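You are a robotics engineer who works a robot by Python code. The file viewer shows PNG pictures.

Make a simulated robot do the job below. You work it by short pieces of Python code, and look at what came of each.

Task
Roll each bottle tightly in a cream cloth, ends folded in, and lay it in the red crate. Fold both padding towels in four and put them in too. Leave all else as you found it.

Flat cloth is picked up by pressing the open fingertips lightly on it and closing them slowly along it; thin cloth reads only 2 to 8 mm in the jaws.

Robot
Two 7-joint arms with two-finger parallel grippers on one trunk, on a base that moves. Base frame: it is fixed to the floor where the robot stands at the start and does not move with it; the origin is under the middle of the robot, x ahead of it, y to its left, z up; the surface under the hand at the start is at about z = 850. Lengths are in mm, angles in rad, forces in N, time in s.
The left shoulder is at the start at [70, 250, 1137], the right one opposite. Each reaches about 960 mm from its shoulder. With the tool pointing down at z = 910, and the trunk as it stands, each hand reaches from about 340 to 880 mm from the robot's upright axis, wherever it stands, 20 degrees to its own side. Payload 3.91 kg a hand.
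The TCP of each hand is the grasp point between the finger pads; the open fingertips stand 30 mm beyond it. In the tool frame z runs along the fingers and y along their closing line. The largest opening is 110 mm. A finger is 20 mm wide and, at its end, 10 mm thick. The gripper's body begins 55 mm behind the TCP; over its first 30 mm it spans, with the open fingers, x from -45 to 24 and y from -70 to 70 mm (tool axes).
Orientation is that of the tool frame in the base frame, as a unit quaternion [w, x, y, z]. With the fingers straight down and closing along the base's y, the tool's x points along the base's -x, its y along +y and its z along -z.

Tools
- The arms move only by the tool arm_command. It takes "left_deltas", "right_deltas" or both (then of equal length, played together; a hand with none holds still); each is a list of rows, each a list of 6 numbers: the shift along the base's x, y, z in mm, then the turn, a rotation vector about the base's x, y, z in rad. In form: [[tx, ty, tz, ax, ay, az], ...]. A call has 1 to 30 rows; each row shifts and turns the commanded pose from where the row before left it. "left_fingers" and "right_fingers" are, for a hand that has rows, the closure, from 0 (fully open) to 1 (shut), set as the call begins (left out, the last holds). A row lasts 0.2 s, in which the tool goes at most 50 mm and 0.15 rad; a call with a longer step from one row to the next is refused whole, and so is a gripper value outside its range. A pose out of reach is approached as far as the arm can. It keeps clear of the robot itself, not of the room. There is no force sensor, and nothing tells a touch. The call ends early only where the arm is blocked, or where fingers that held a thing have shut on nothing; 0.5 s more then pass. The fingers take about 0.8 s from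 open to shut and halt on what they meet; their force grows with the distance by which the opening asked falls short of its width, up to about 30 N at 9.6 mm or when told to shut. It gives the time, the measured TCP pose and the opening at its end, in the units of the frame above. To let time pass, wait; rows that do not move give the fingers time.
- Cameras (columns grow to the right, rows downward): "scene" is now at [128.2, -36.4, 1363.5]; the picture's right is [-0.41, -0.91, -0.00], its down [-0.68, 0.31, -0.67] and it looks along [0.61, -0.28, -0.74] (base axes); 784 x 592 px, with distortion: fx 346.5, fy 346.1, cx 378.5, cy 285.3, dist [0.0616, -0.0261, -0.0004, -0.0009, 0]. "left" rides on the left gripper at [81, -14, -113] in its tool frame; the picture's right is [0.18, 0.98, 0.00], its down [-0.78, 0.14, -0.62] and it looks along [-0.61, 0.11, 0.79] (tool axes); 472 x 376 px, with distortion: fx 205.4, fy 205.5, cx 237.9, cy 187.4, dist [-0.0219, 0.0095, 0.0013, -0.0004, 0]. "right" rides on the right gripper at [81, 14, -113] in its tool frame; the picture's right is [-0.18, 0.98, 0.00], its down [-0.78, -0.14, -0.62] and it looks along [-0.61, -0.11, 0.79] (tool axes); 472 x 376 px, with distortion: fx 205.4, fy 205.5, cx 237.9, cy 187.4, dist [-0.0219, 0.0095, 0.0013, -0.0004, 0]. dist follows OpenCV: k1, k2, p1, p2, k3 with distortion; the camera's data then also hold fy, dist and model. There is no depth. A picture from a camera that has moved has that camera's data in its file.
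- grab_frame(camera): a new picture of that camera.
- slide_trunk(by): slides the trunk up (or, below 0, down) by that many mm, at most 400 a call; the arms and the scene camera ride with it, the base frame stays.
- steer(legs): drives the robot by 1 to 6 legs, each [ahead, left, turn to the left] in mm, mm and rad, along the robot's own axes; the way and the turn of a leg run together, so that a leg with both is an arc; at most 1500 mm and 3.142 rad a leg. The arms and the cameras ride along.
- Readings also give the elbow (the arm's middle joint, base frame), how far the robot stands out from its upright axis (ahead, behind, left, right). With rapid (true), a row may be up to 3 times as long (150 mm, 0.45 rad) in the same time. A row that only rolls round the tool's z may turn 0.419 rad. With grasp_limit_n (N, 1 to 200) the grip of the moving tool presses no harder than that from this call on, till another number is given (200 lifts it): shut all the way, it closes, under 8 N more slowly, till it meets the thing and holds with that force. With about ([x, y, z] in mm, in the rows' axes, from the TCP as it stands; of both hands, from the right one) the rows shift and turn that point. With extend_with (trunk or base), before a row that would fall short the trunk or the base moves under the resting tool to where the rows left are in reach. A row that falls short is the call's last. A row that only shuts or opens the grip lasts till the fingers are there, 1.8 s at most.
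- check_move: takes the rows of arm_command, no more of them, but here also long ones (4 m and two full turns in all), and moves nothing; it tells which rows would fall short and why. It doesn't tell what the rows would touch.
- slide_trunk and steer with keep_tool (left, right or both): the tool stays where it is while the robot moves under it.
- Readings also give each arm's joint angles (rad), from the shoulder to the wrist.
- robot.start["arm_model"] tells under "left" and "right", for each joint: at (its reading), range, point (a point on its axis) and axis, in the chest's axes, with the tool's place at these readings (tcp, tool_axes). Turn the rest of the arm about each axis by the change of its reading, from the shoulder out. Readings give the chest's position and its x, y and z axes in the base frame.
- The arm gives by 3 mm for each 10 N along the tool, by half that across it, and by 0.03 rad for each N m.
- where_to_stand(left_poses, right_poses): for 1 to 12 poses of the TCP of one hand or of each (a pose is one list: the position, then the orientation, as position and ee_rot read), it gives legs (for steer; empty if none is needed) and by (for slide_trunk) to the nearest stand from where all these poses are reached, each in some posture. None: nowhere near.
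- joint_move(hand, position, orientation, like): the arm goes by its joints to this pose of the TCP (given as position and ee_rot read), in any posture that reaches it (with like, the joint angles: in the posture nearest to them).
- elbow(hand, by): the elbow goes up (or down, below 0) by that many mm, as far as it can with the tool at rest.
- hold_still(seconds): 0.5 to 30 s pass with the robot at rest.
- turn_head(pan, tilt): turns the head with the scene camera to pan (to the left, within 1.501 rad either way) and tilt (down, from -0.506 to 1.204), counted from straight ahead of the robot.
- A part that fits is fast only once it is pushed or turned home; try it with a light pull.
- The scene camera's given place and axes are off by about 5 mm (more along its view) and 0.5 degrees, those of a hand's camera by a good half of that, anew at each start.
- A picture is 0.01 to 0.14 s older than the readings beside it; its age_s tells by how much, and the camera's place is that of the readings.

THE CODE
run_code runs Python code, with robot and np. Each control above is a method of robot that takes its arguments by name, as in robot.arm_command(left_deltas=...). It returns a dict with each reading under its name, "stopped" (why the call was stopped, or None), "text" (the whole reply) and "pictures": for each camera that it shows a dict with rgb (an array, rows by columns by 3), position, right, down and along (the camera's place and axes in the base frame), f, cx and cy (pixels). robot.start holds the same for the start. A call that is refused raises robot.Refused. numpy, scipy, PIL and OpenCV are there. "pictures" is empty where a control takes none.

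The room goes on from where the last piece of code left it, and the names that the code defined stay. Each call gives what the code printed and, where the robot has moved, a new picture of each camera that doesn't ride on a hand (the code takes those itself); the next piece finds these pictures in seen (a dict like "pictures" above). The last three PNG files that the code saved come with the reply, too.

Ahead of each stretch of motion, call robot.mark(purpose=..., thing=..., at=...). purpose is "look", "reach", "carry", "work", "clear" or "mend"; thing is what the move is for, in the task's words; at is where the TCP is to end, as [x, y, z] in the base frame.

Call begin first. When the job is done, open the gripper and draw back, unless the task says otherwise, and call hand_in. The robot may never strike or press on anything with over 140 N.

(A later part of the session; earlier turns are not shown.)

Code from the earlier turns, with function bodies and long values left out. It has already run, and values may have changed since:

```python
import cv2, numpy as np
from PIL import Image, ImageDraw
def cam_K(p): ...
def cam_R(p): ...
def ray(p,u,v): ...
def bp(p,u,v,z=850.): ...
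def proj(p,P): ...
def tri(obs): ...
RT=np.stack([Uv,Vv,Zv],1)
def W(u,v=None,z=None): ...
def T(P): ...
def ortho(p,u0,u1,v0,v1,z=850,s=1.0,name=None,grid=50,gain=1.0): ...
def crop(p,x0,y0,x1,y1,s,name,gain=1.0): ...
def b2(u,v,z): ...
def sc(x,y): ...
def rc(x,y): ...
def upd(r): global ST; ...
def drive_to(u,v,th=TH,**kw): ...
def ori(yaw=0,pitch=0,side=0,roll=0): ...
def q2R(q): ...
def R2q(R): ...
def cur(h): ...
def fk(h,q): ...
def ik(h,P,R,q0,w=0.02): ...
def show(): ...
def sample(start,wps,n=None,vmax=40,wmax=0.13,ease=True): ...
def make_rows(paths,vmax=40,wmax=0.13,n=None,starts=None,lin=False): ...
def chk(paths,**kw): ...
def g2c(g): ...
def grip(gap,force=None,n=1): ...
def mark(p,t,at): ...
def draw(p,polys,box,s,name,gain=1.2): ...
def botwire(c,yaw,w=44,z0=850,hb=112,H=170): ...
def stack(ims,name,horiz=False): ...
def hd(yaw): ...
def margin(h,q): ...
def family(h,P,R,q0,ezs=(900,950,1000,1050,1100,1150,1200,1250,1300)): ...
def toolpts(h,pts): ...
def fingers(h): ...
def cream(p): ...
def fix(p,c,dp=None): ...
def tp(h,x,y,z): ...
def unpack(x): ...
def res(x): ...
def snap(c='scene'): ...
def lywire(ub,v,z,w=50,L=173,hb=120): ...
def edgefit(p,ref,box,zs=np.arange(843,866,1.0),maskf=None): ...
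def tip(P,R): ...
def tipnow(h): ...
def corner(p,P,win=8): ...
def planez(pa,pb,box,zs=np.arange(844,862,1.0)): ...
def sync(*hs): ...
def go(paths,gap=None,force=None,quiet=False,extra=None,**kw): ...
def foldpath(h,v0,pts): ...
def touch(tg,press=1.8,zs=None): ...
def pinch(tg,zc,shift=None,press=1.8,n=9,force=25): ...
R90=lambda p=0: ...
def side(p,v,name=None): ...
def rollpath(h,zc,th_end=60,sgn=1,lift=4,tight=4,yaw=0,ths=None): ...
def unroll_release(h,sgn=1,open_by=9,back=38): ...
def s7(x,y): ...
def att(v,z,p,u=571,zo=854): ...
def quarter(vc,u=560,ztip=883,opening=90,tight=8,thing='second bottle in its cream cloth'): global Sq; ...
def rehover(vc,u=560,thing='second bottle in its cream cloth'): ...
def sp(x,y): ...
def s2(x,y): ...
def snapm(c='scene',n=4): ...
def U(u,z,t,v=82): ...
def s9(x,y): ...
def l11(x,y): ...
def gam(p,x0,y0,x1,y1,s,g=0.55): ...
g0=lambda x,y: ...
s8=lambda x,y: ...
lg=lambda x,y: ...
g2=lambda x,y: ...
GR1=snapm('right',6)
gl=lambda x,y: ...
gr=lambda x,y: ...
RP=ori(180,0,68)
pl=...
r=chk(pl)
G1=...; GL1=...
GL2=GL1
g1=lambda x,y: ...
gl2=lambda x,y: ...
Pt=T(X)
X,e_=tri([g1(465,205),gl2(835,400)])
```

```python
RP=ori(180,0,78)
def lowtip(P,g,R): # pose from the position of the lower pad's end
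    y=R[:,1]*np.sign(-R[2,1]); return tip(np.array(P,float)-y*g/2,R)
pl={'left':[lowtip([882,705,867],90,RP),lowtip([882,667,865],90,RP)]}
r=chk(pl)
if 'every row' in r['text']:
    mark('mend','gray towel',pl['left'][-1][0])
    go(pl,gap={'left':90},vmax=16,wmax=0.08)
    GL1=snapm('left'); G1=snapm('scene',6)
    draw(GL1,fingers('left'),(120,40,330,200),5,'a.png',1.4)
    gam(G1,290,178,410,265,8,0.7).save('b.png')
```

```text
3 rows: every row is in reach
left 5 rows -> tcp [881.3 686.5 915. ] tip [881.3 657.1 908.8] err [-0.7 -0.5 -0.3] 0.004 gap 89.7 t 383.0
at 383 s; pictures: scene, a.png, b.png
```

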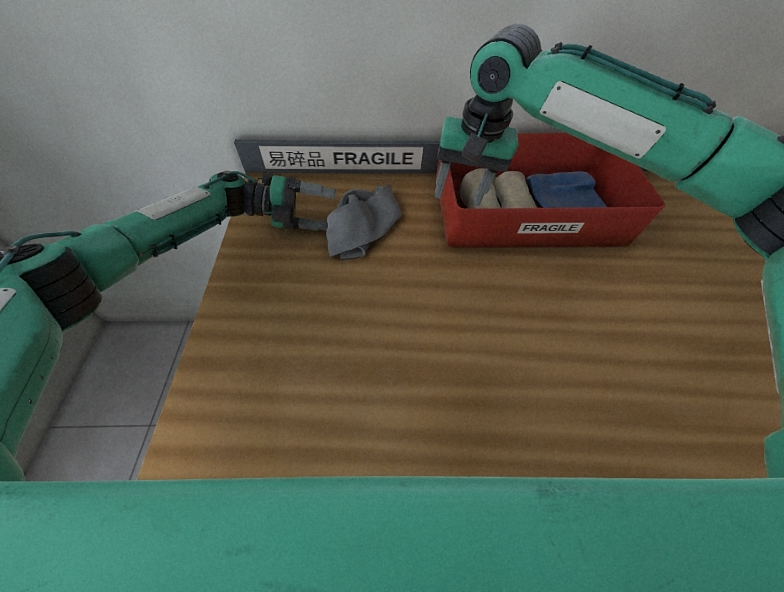

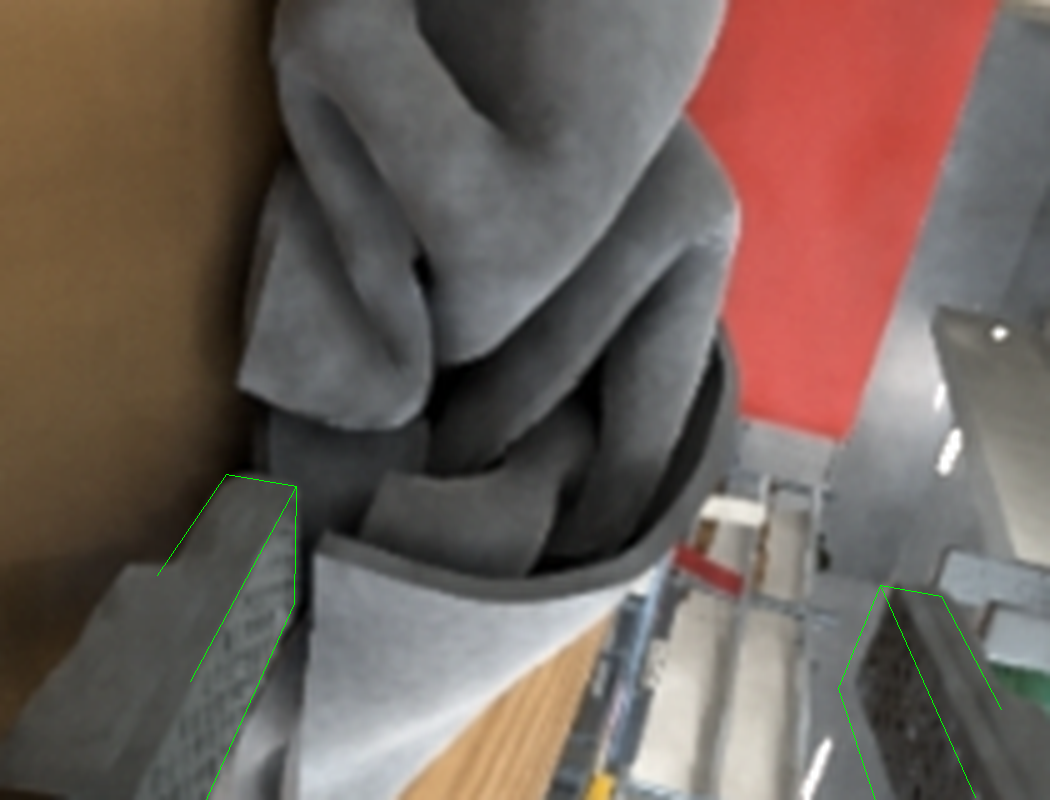

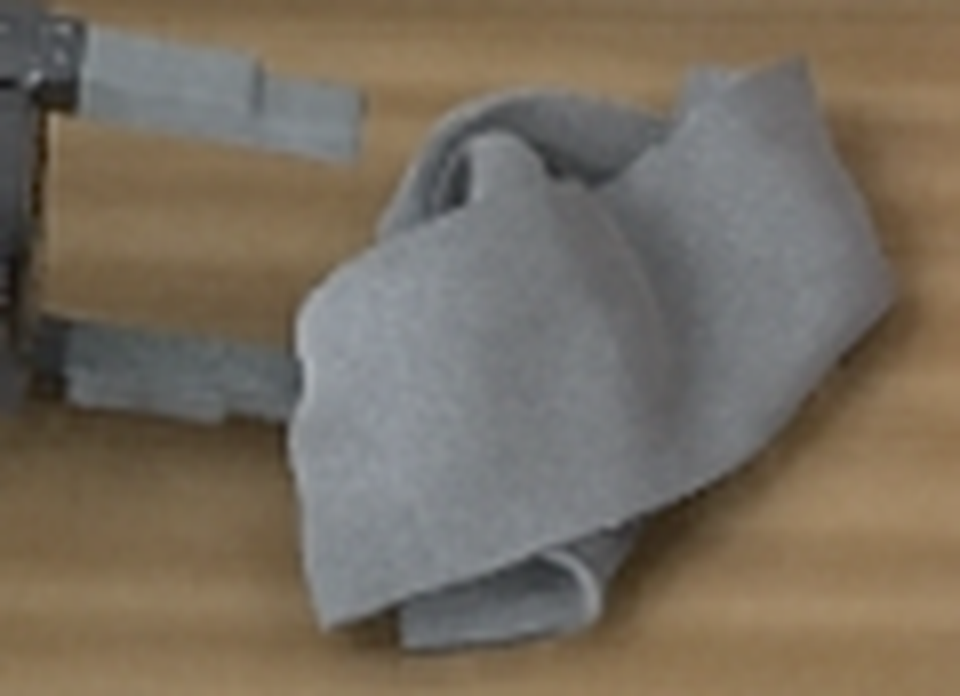

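```python
pl={'left':[tip([882,667,912],ori(180,0,74))]}
mark('mend','gray towel',pl['left'][-1][0])
go(pl,gap={'left':40},force=7.5,n=6)
GL1=snapm('left'); G1=snapm('scene',6)
draw(GL1,fingers('left'),(120,40,330,200),5,'a.png',1.4)
gam(G1,290,178,410,265,8,0.7).save('b.png')
```

```text
left 6 rows -> tcp [880.9 696.3 921.5] tip [880.9 667.4 913.2] err [-1.1  0.4  1.2] 0.003 gap 65.5 t 384.7
at 386 s; pictures: scene, a.png, b.png
```

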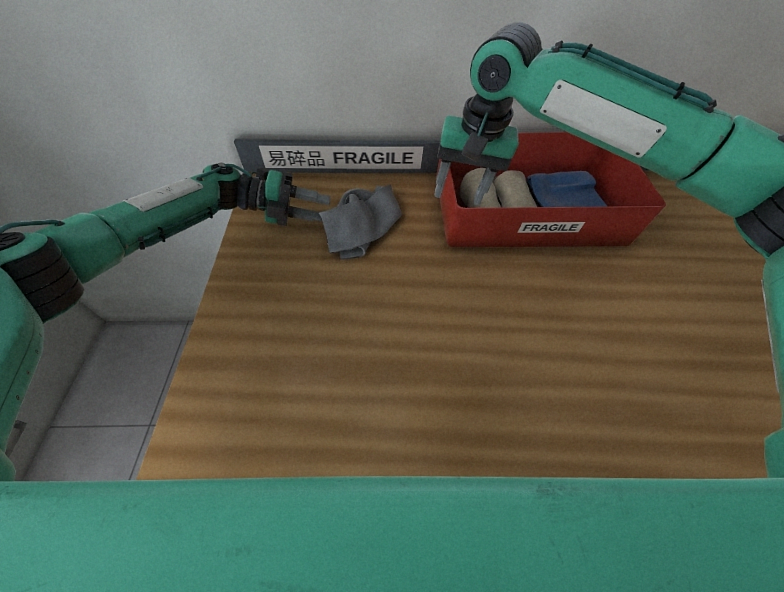

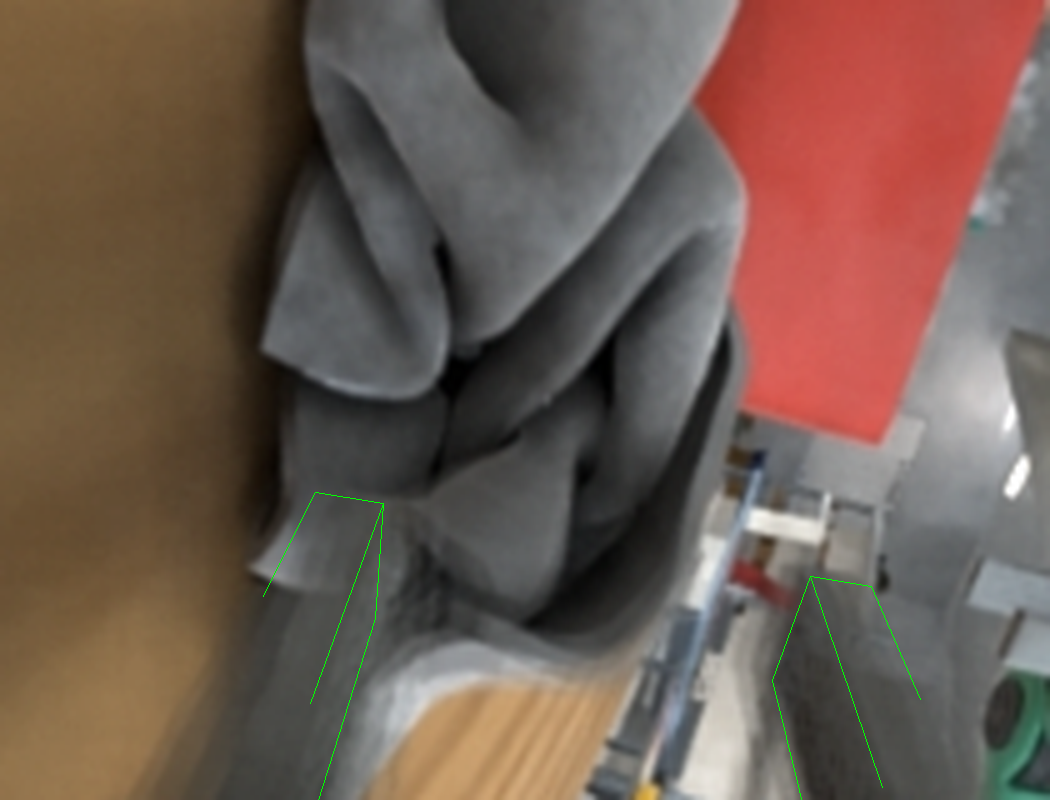

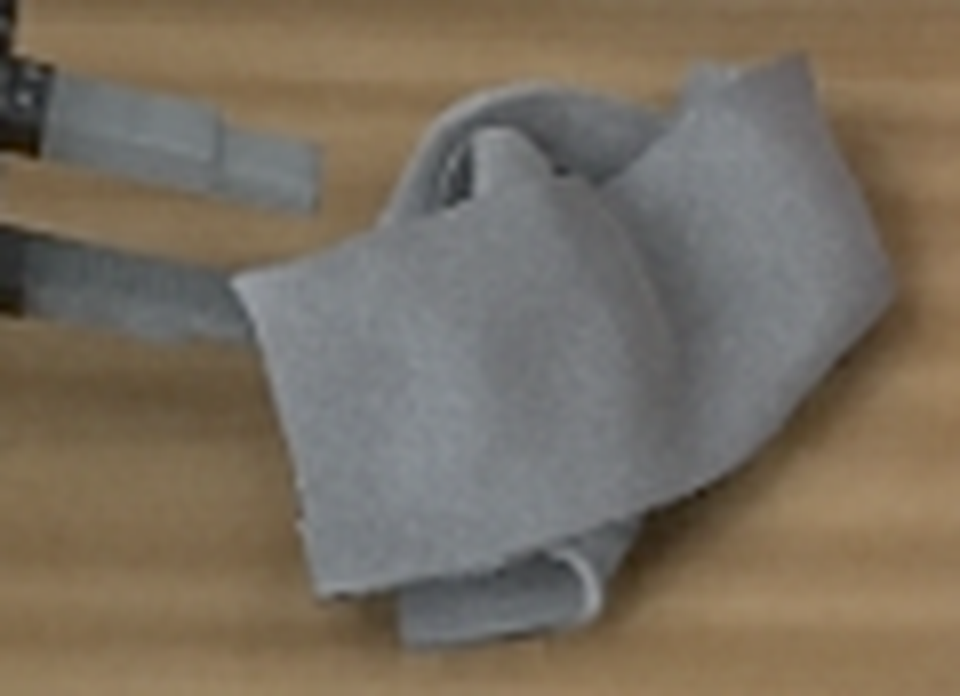

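```python
upd(robot.grab_frame(camera='left'))
GL1=snapm('left'); G1=snapm('scene',6); show()
draw(GL1,fingers('left'),(170,90,310,200),7,'a.png',1.5)
im=gam(G1,300,190,360,245,14,0.7); d=ImageDraw.Draw(im)
for poly in fingers('left'):
    uv=(proj(G1,np.array(poly)@RT.T)-[300,190]+.5)*14; d.line([tuple(x) for x in uv],fill='lime')
im.save('b.png')
```

```text
left [880.9 696.3 921.5] z-axis [-0.   -0.96 -0.28] y-axis [ 0.   -0.28  0.96] gap 65.5 q [ 1.16  0.54 -1.48  0.94 -0.38  1.1  -0.2 ] elb [ 546. 1003. 1091.]
right [ 781.   417.3 1064.3] z-axis [ 0.01  0.08 -1.  ] y-axis [0.17 0.98 0.09] gap 60.3 q [ 1.48  0.6  -1.37  1.62  1.53 -1.64  1.18] elb [ 559.  103. 1201.]
at 386 s; pictures: a.png, b.png
```

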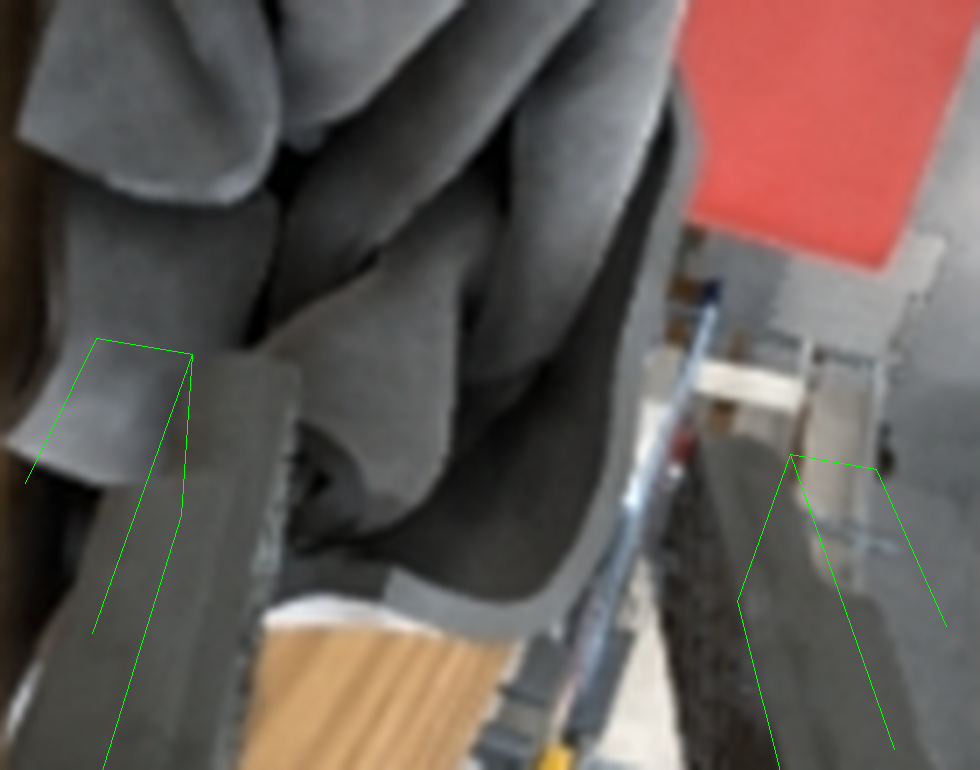

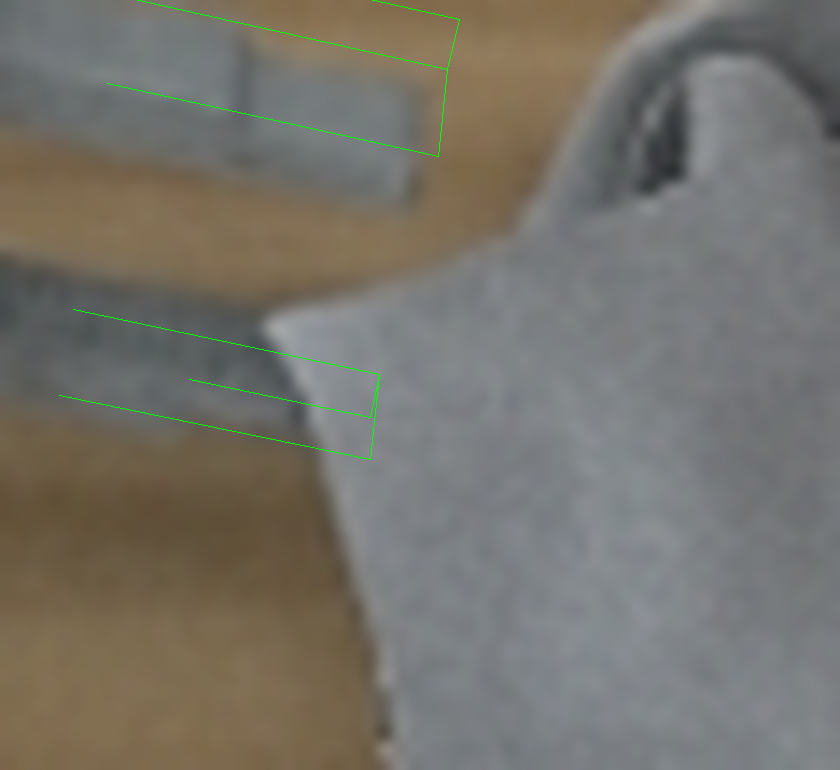

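```python
go({'left':[tip([881,663,915],ori(180,0,74))]},gap={'left':0},force=7.5,n=8)
grip({'left':0},force=30)
GL1=snapm('left'); G1=snapm('scene',6)
draw(GL1,[],(170,90,310,200),7,'a.png',1.5)
gam(G1,300,190,360,245,14,0.7).save('b.png')
```

```text
left 8 rows -> tcp [880.2 691.8 923.5] tip [880.1 663.  915.3] err [-0.8 -0.   0.2] 0.005 gap 2.3 t 390.5
{'left': (2.3, array([880.1, 691.9, 923.4]))} None
at 391 s; pictures: scene, a.png, b.png
```

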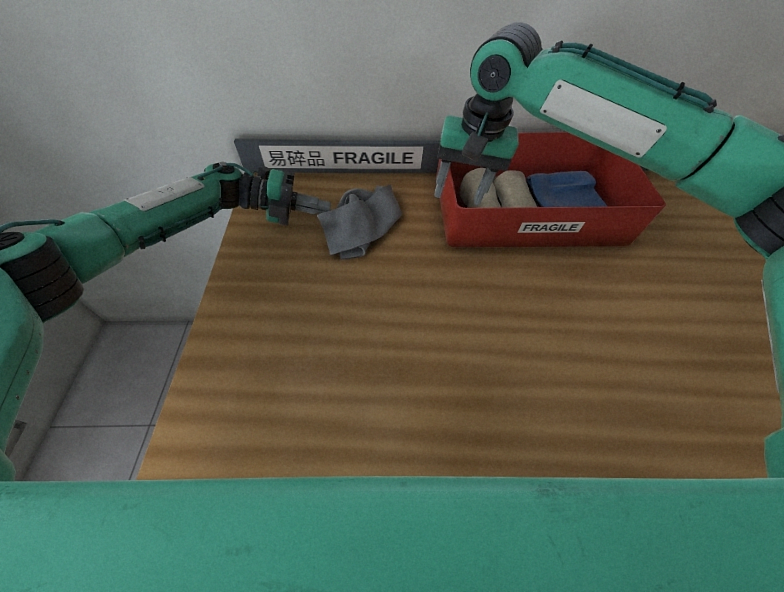

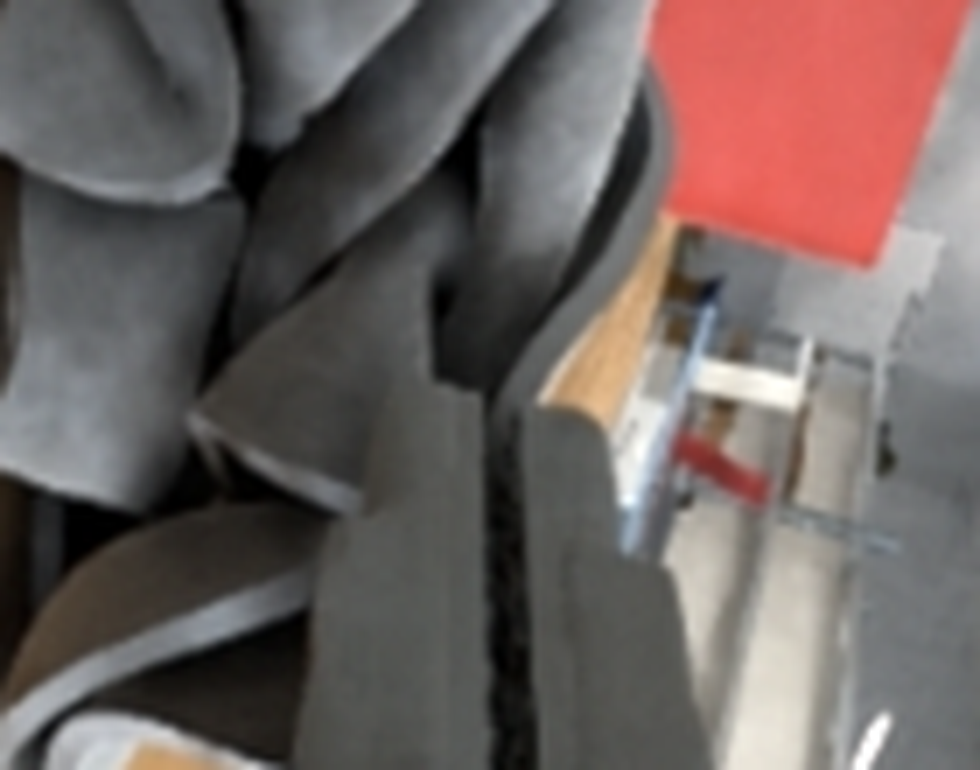

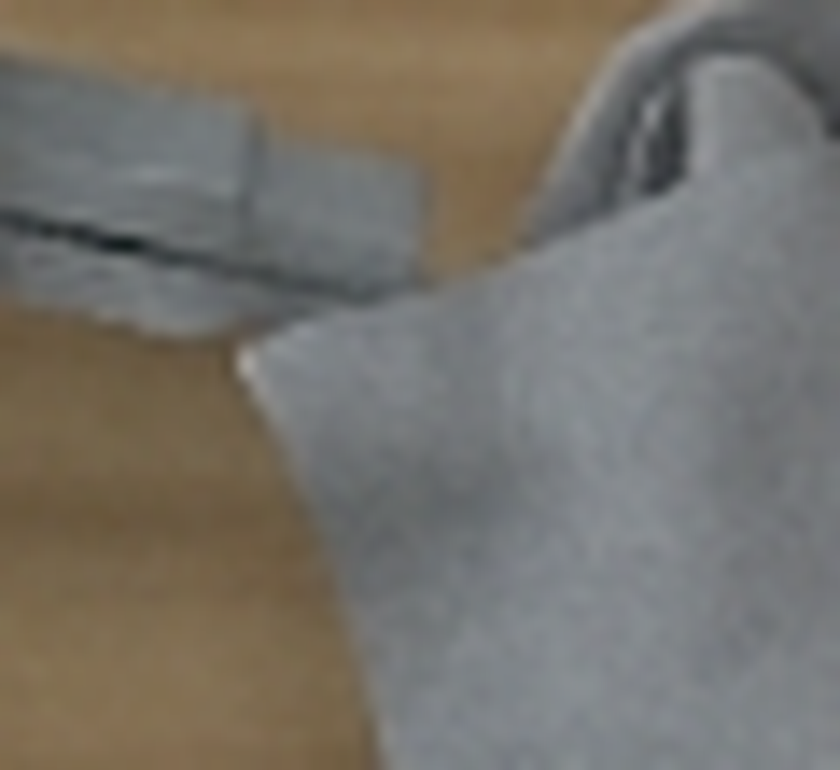

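```python
GL1=snapm('left',6); G1=snapm('scene',8)
gam(GL1,130,90,290,230,7,0.7).save('a.png')
im=gam(G1,300,180,410,265,10,0.7); d=ImageDraw.Draw(im)
for poly in fingers('left'):
    uv=(proj(G1,np.array(poly)@RT.T)-[300,180]+.5)*10; d.line([tuple(x) for x in uv],fill='lime')
im.save('b.png')
Ps=(G1,300+240/14-.5,190+360/14-.5)
for z in(890,900,905,910,915): print(z,T(bp(*Ps,z)).round(), ((proj(GL1,bp(*Ps,z))-[130,90]+.5)*7).round())
```

```text
890 [885. 698. 890.] [[401. 523.]]
900 [874. 695. 900.] [[503. 634.]]
905 [869. 694. 905.] [[551. 685.]]
910 [864. 693. 910.] [[596. 734.]]
915 [858. 692. 915.] [[639. 781.]]
at 391 s; pictures: a.png, b.png
```

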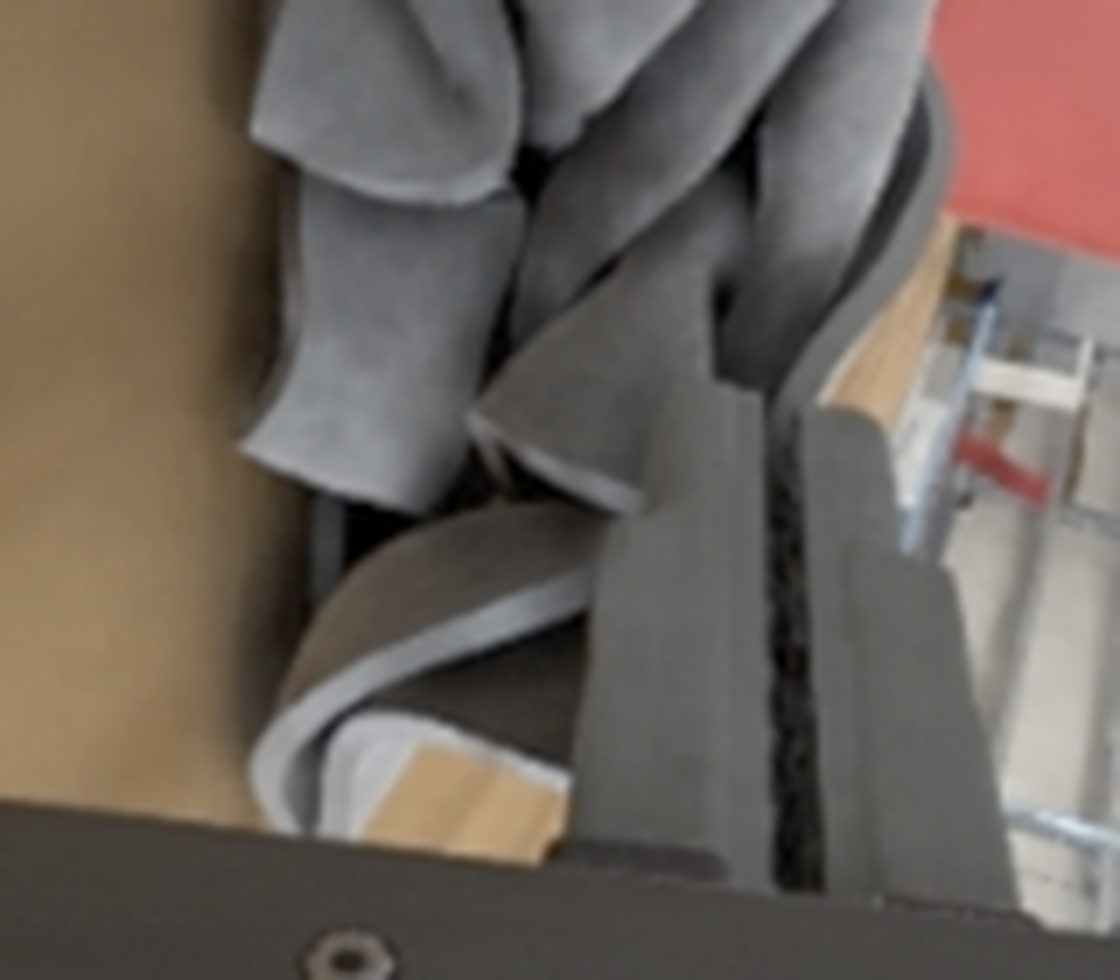

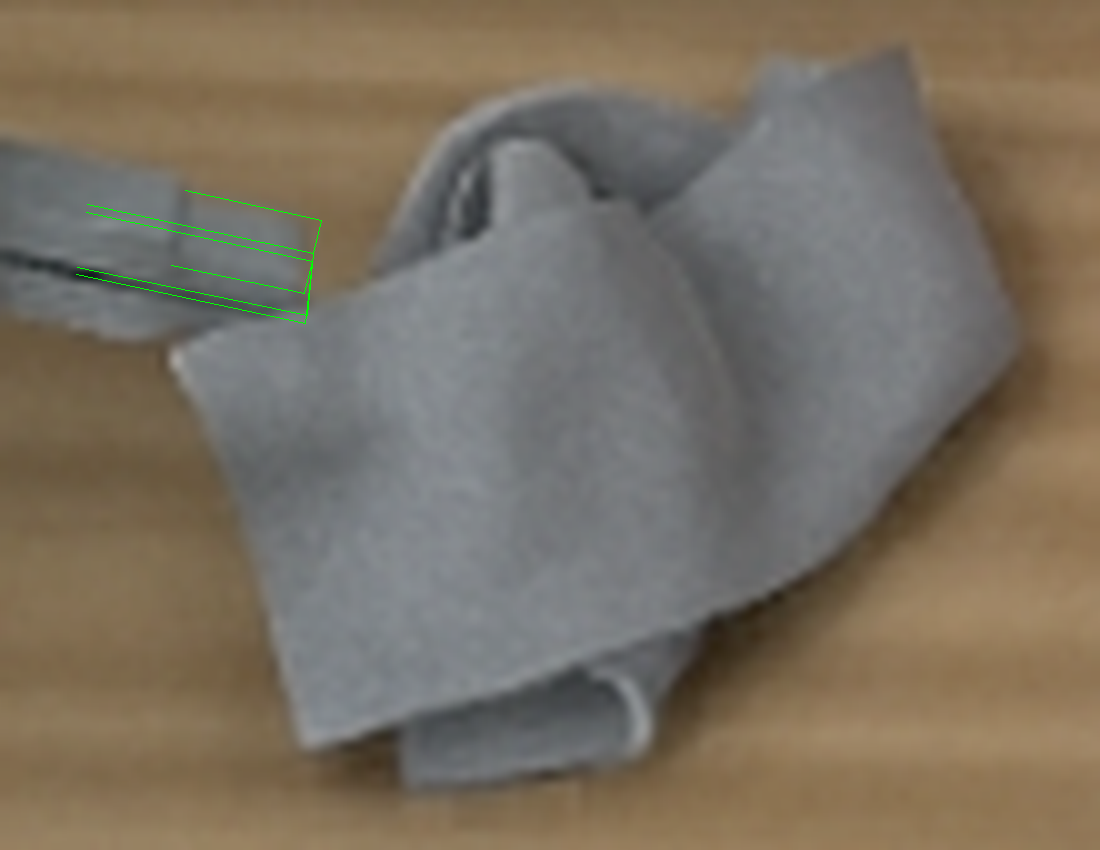

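```python
pl={'left':[tip([882,715,918],ori(180,0,66)),tip([882,775,892],ori(180,0,54)),tip([882,800,868],ori(180,0,44))]}
r=chk(pl)
if 'every row' in r['text']:
    mark('mend','gray towel',pl['left'][-1][0])
    go(pl,vmax=18)
    GL1=snapm('left'); G1=snapm('scene',6)
    draw(GL1,[],(60,0,400,200),3.2,'a.png',1.4)
    ortho(G1,740,1080,480,880,856,2.8,'b.png',gain=1.6)
```

```text
5 rows: every row is in reach
left 8 rows -> tcp [881.4 821.7 890.3] tip [881.5 800.8 868.8] err [-0.6  0.9  0.7] 0.005 gap 2.3 t 392.8
at 393 s; pictures: scene, a.png, b.png
```

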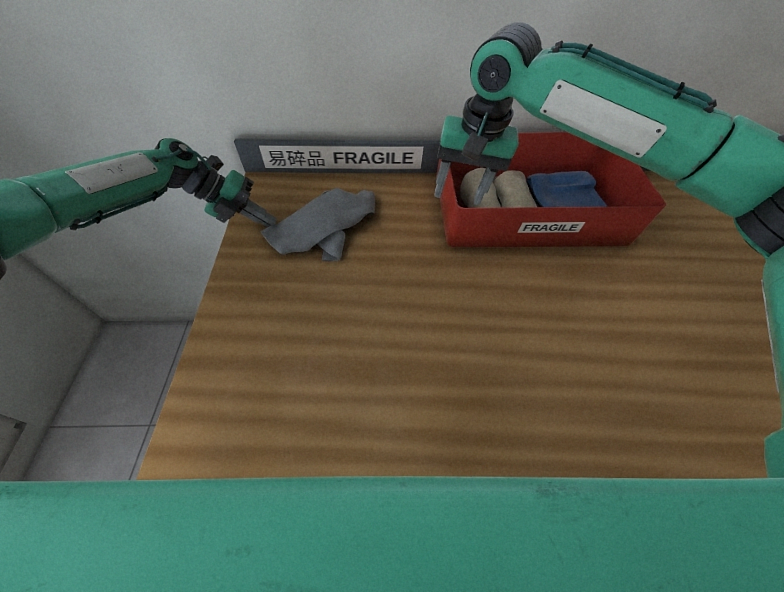

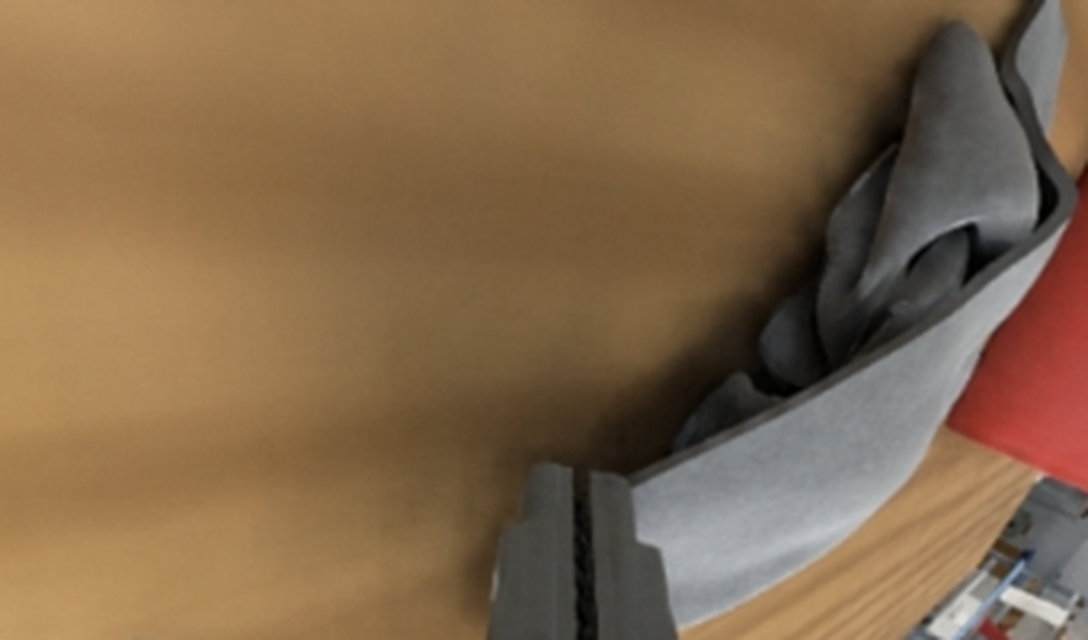

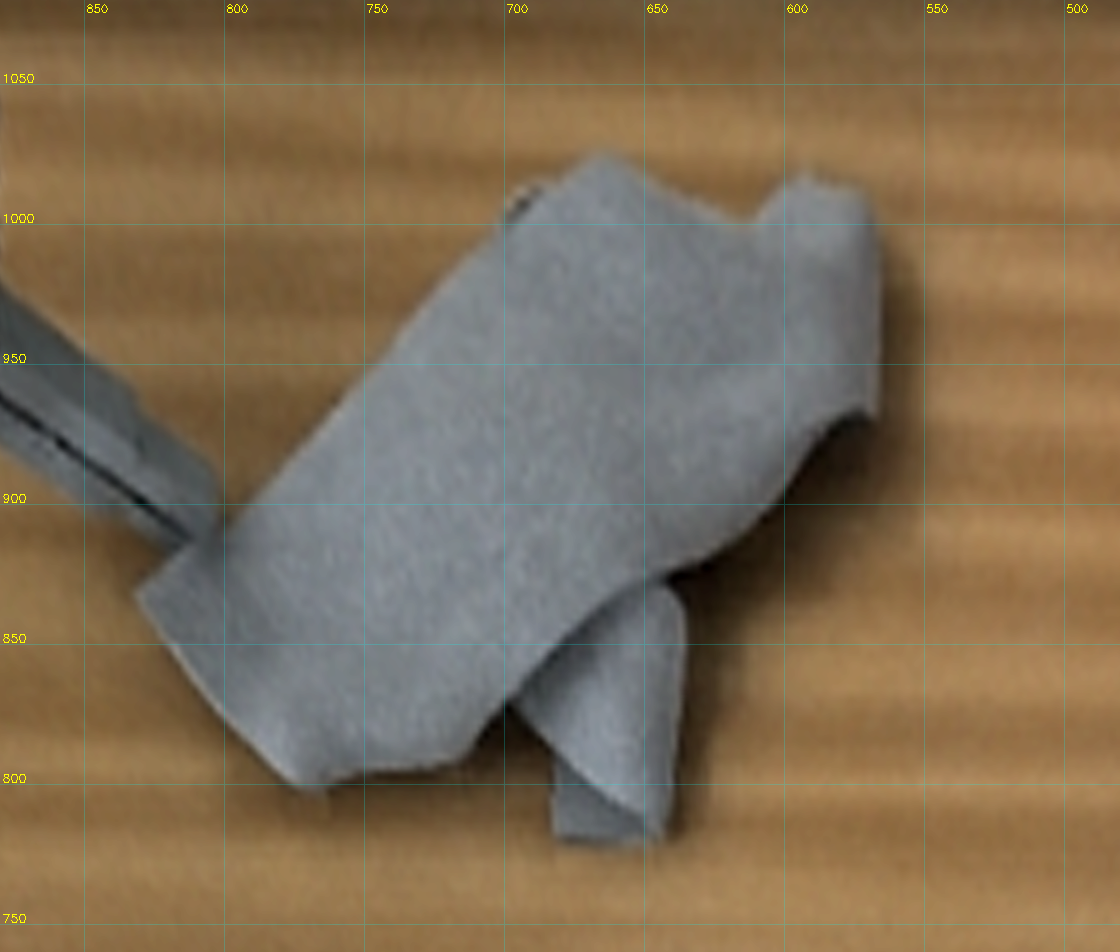

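```python
pl={'left':[tip([868,790,940],ori(180,0,36)),tip([835,765,1050],ori(180,0,22))]}
r=chk(pl)
if 'every row' in r['text']:
    mark('work','gray towel',pl['left'][-1][0])
    go(pl,vmax=18)
    GL1=snapm('left'); G1=snapm('scene',6); GR1=snapm('right')
    stack([draw(GL1,[],(0,0,472,240),2.2,None,1.3),draw(GR1,[],(0,0,472,240),2.2,None,1.3)],'a.png')
    gam(G1,220,110,420,290,5,0.7).save('b.png')
```

```text
5 rows: every row is in reach
left 12 rows -> tcp [ 834.2  777.  1078.7] tip [ 834.1  765.7 1050.9] err [-0.8  0.7  0.9] 0.004 gap 2.3 t 395.7
at 396 s; pictures: scene, a.png, b.png
```

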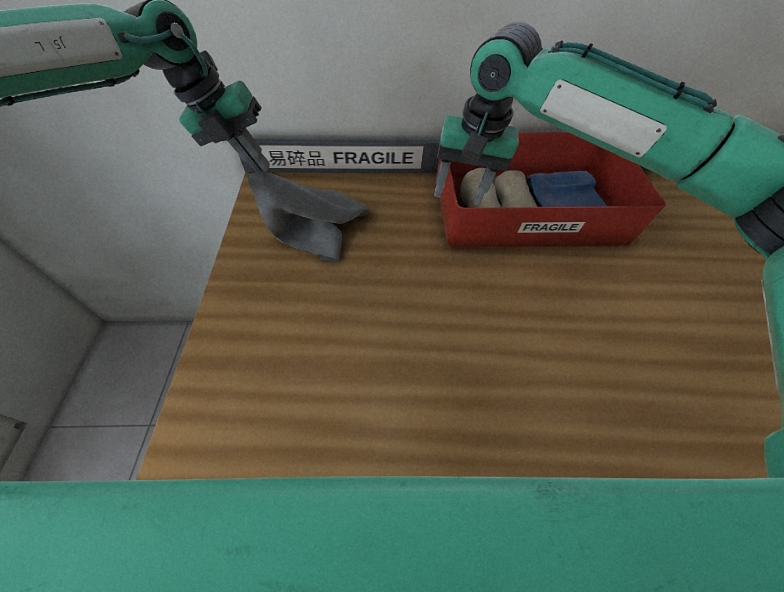

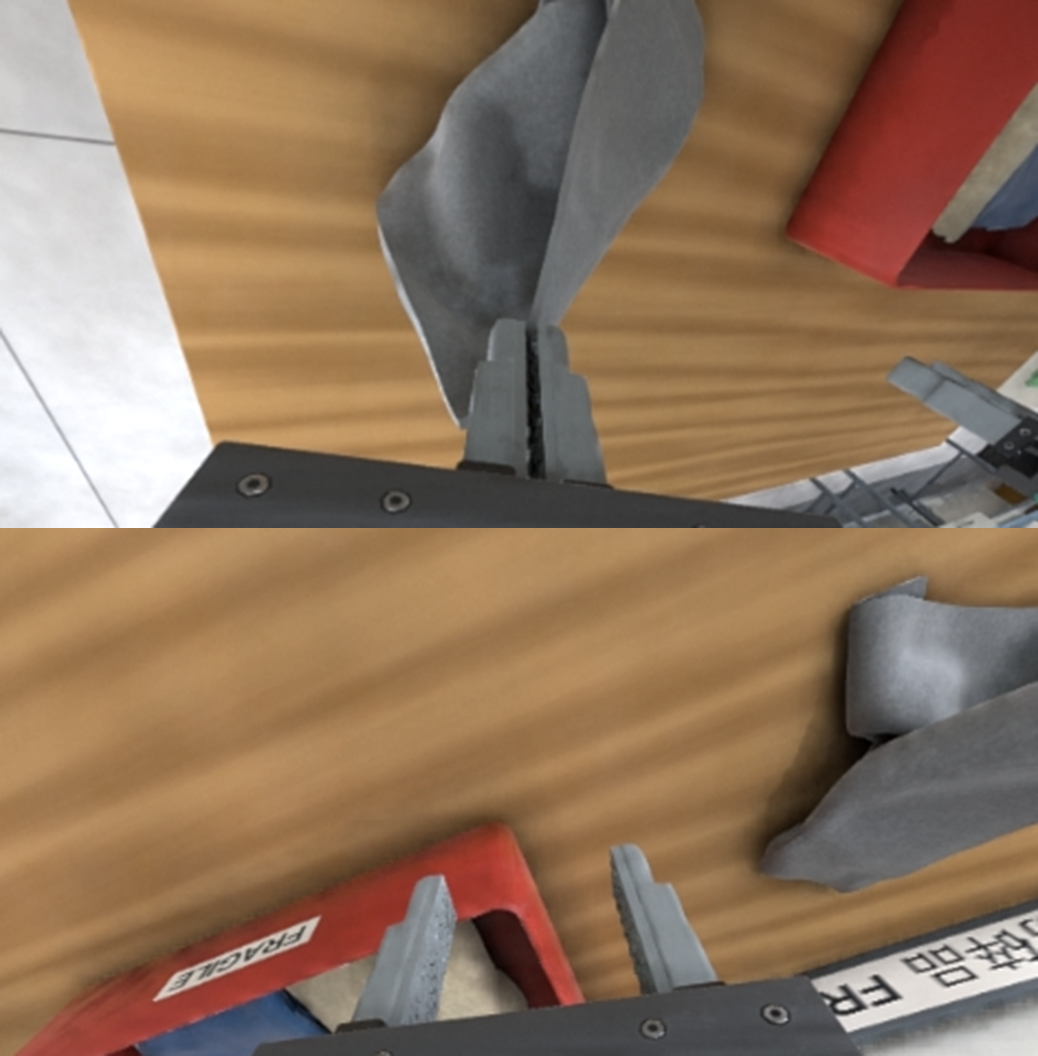

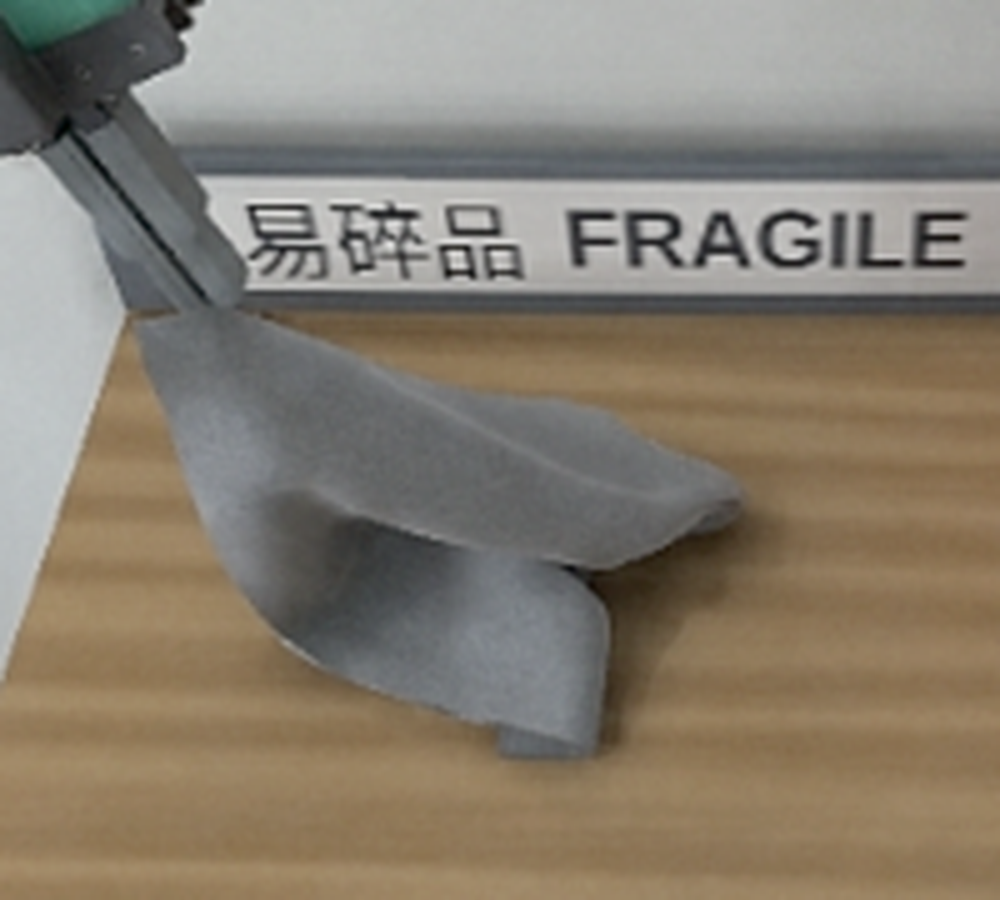

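```python
pl={'left':[tip([780,735,1170],ori(205,6,15)),tip([700,705,1310],ori(250,15,-3))],
    'right':[tip([730,410,1030],ori(-35,-15,15)),tip([690,430,1000],ori(-80,-50,0))]}
r=chk(pl)
if 'every row' in r['text']:
    mark('work','gray towel',pl['left'][-1][0])
    go(pl,vmax=20,wmax=0.12)
    G1=snapm('scene',1); G1=snapm('scene',4);GL1=snapm('left',2); GR1=snapm('right',2)
    stack([draw(GL1,[],(0,0,472,240),2.2,None,1.3),draw(GR1,[],(0,0,472,240),2.2,None,1.3)],'a.png')
    gam(G1,200,20,460,320,3.5,0.7).save('b.png')
```

```text
12 rows: every row is in reach
left 15 rows -> tcp [ 702.7  711.3 1339.8] tip [ 698.5  704.6 1310.9] err [-1.4 -0.4  0.9] 0.005 gap 2.3 t 400.3
right 15 rows -> tcp [ 694.5  408.3 1019. ] tip [690.4 430.9 999.7] err [ 0.5  0.9 -0.3] 0.001 gap 60.3 t 400.3
at 404 s; pictures: scene, a.png, b.png
```

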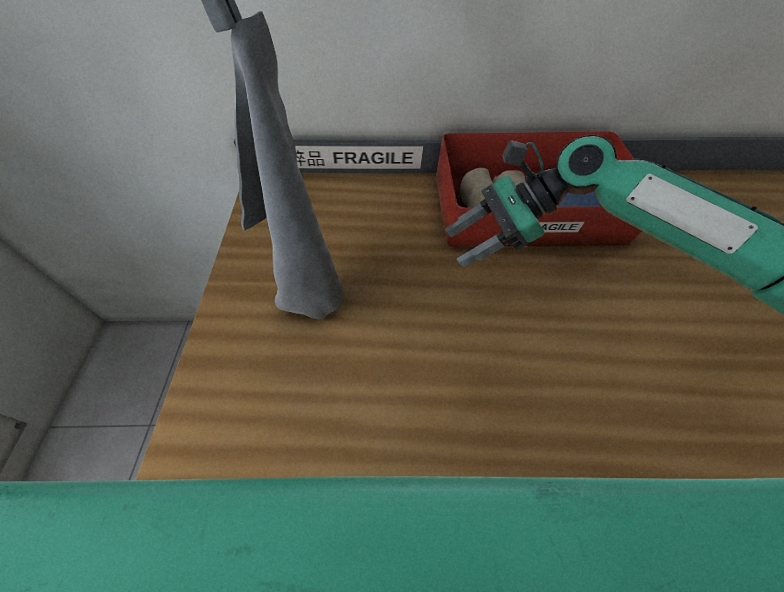

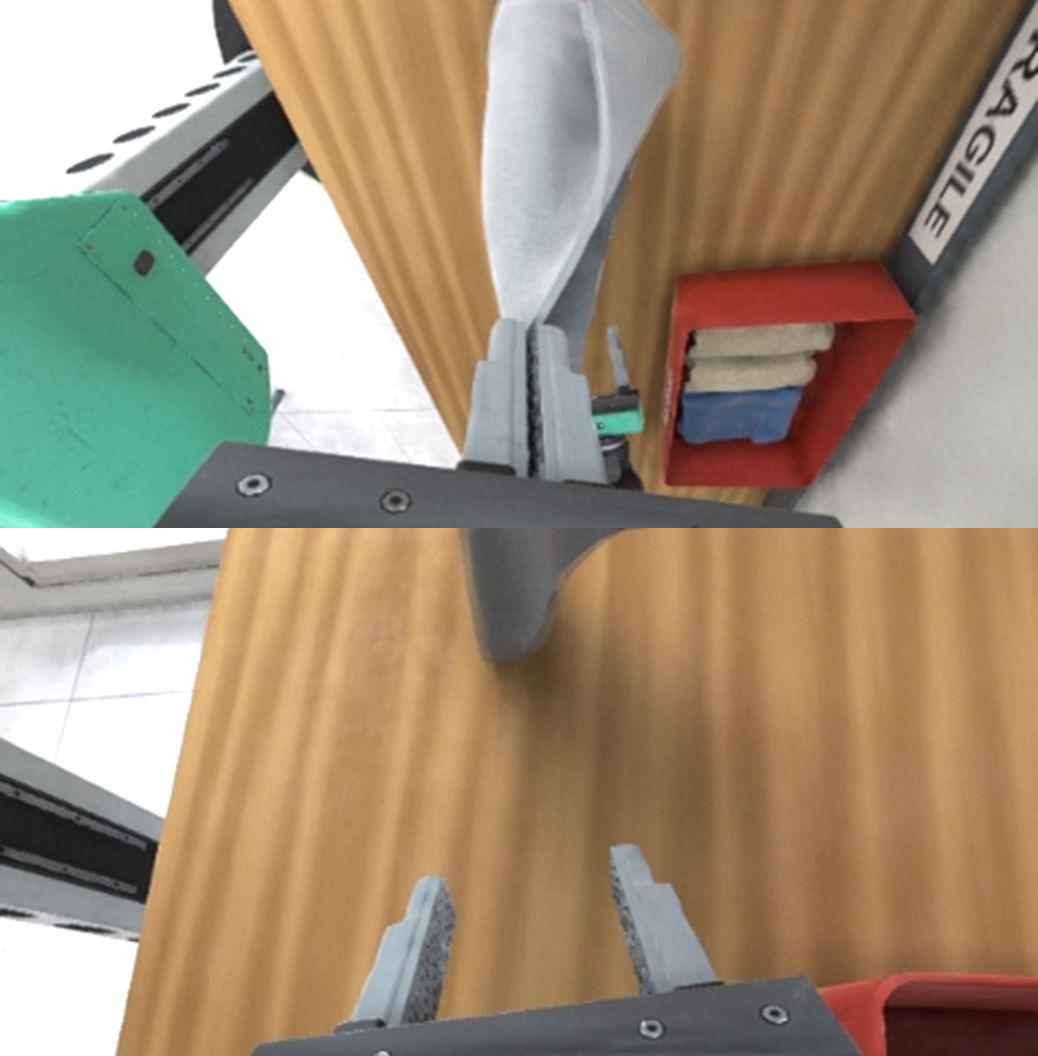

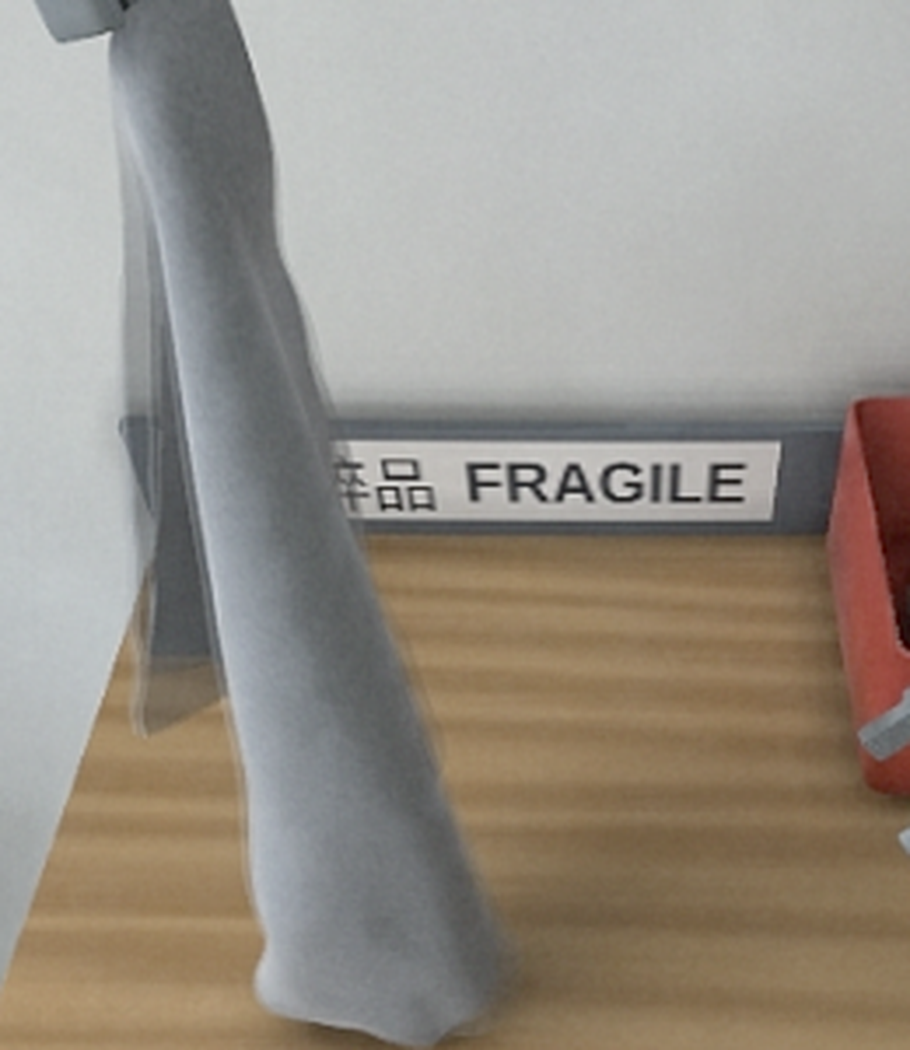

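```python
G1=snapm('scene',2);GL1=snapm('left',2); GR1=snapm('right',2)
stack([draw(GL1,[],(150,0,390,200),3.5,None,1.0),draw(GR1,[],(150,0,390,100),3.5,None,1.6)],'a.png')
gam(G1,200,0,400,330,3.5,0.7).save('b.png')
```

```text
at 408 s; pictures: a.png, b.png
```

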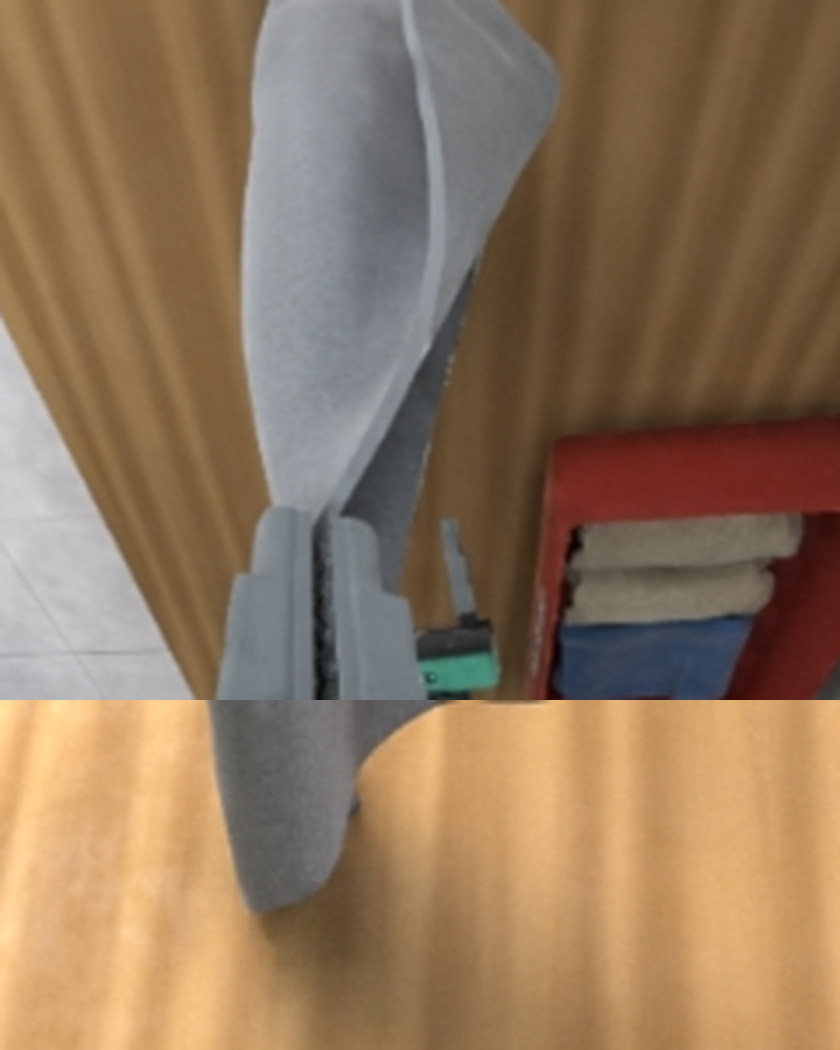

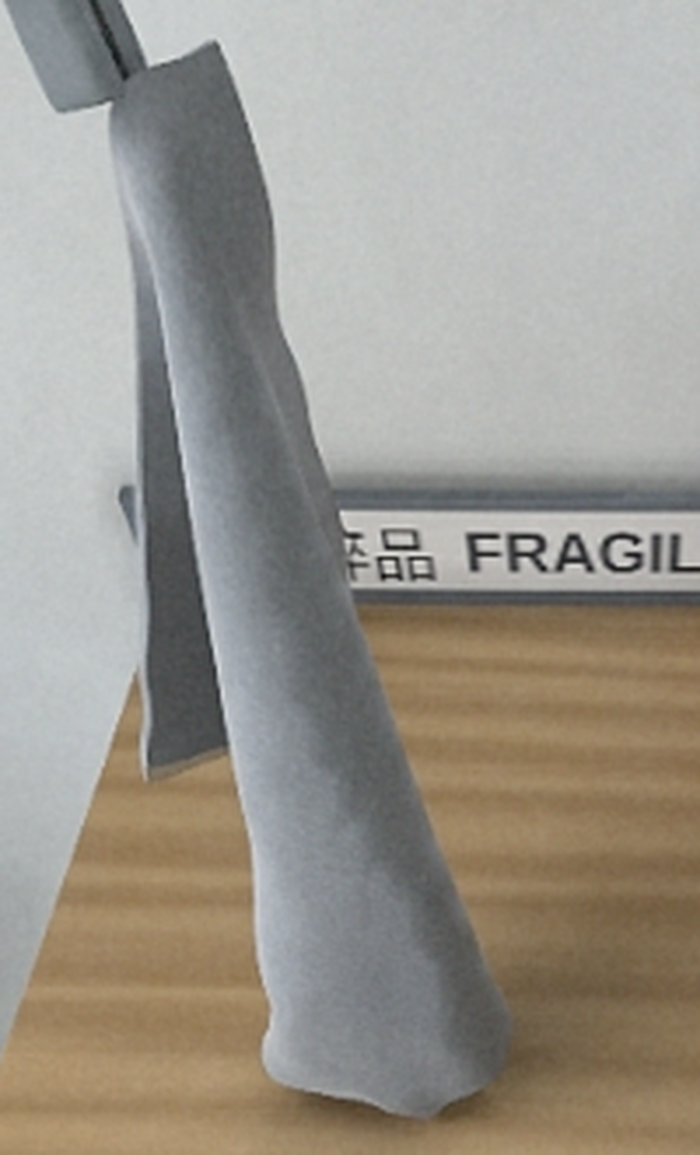

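```python
pl={'right':[tip([735,545,955],ori(-90,-75,0))]}
r=chk(pl)
if 'every row' in r['text']:
    mark('reach','gray towel',pl['right'][-1][0])
    go(pl,vmax=30)
    GR2=snapm('right',2); G2=snapm('scene',2)
    draw(GR2,fingers('right'),(90,0,400,200),3.6,'a.png',1.6)
```

```text
4 rows: every row is in reach
right 5 rows -> tcp [735.7 517.1 962.2] tip [735.7 546.  954.4] err [ 0.7  1.1 -0.6] 0.005 gap 60.3 t 409.4
at 410 s; pictures: scene, a.png
```

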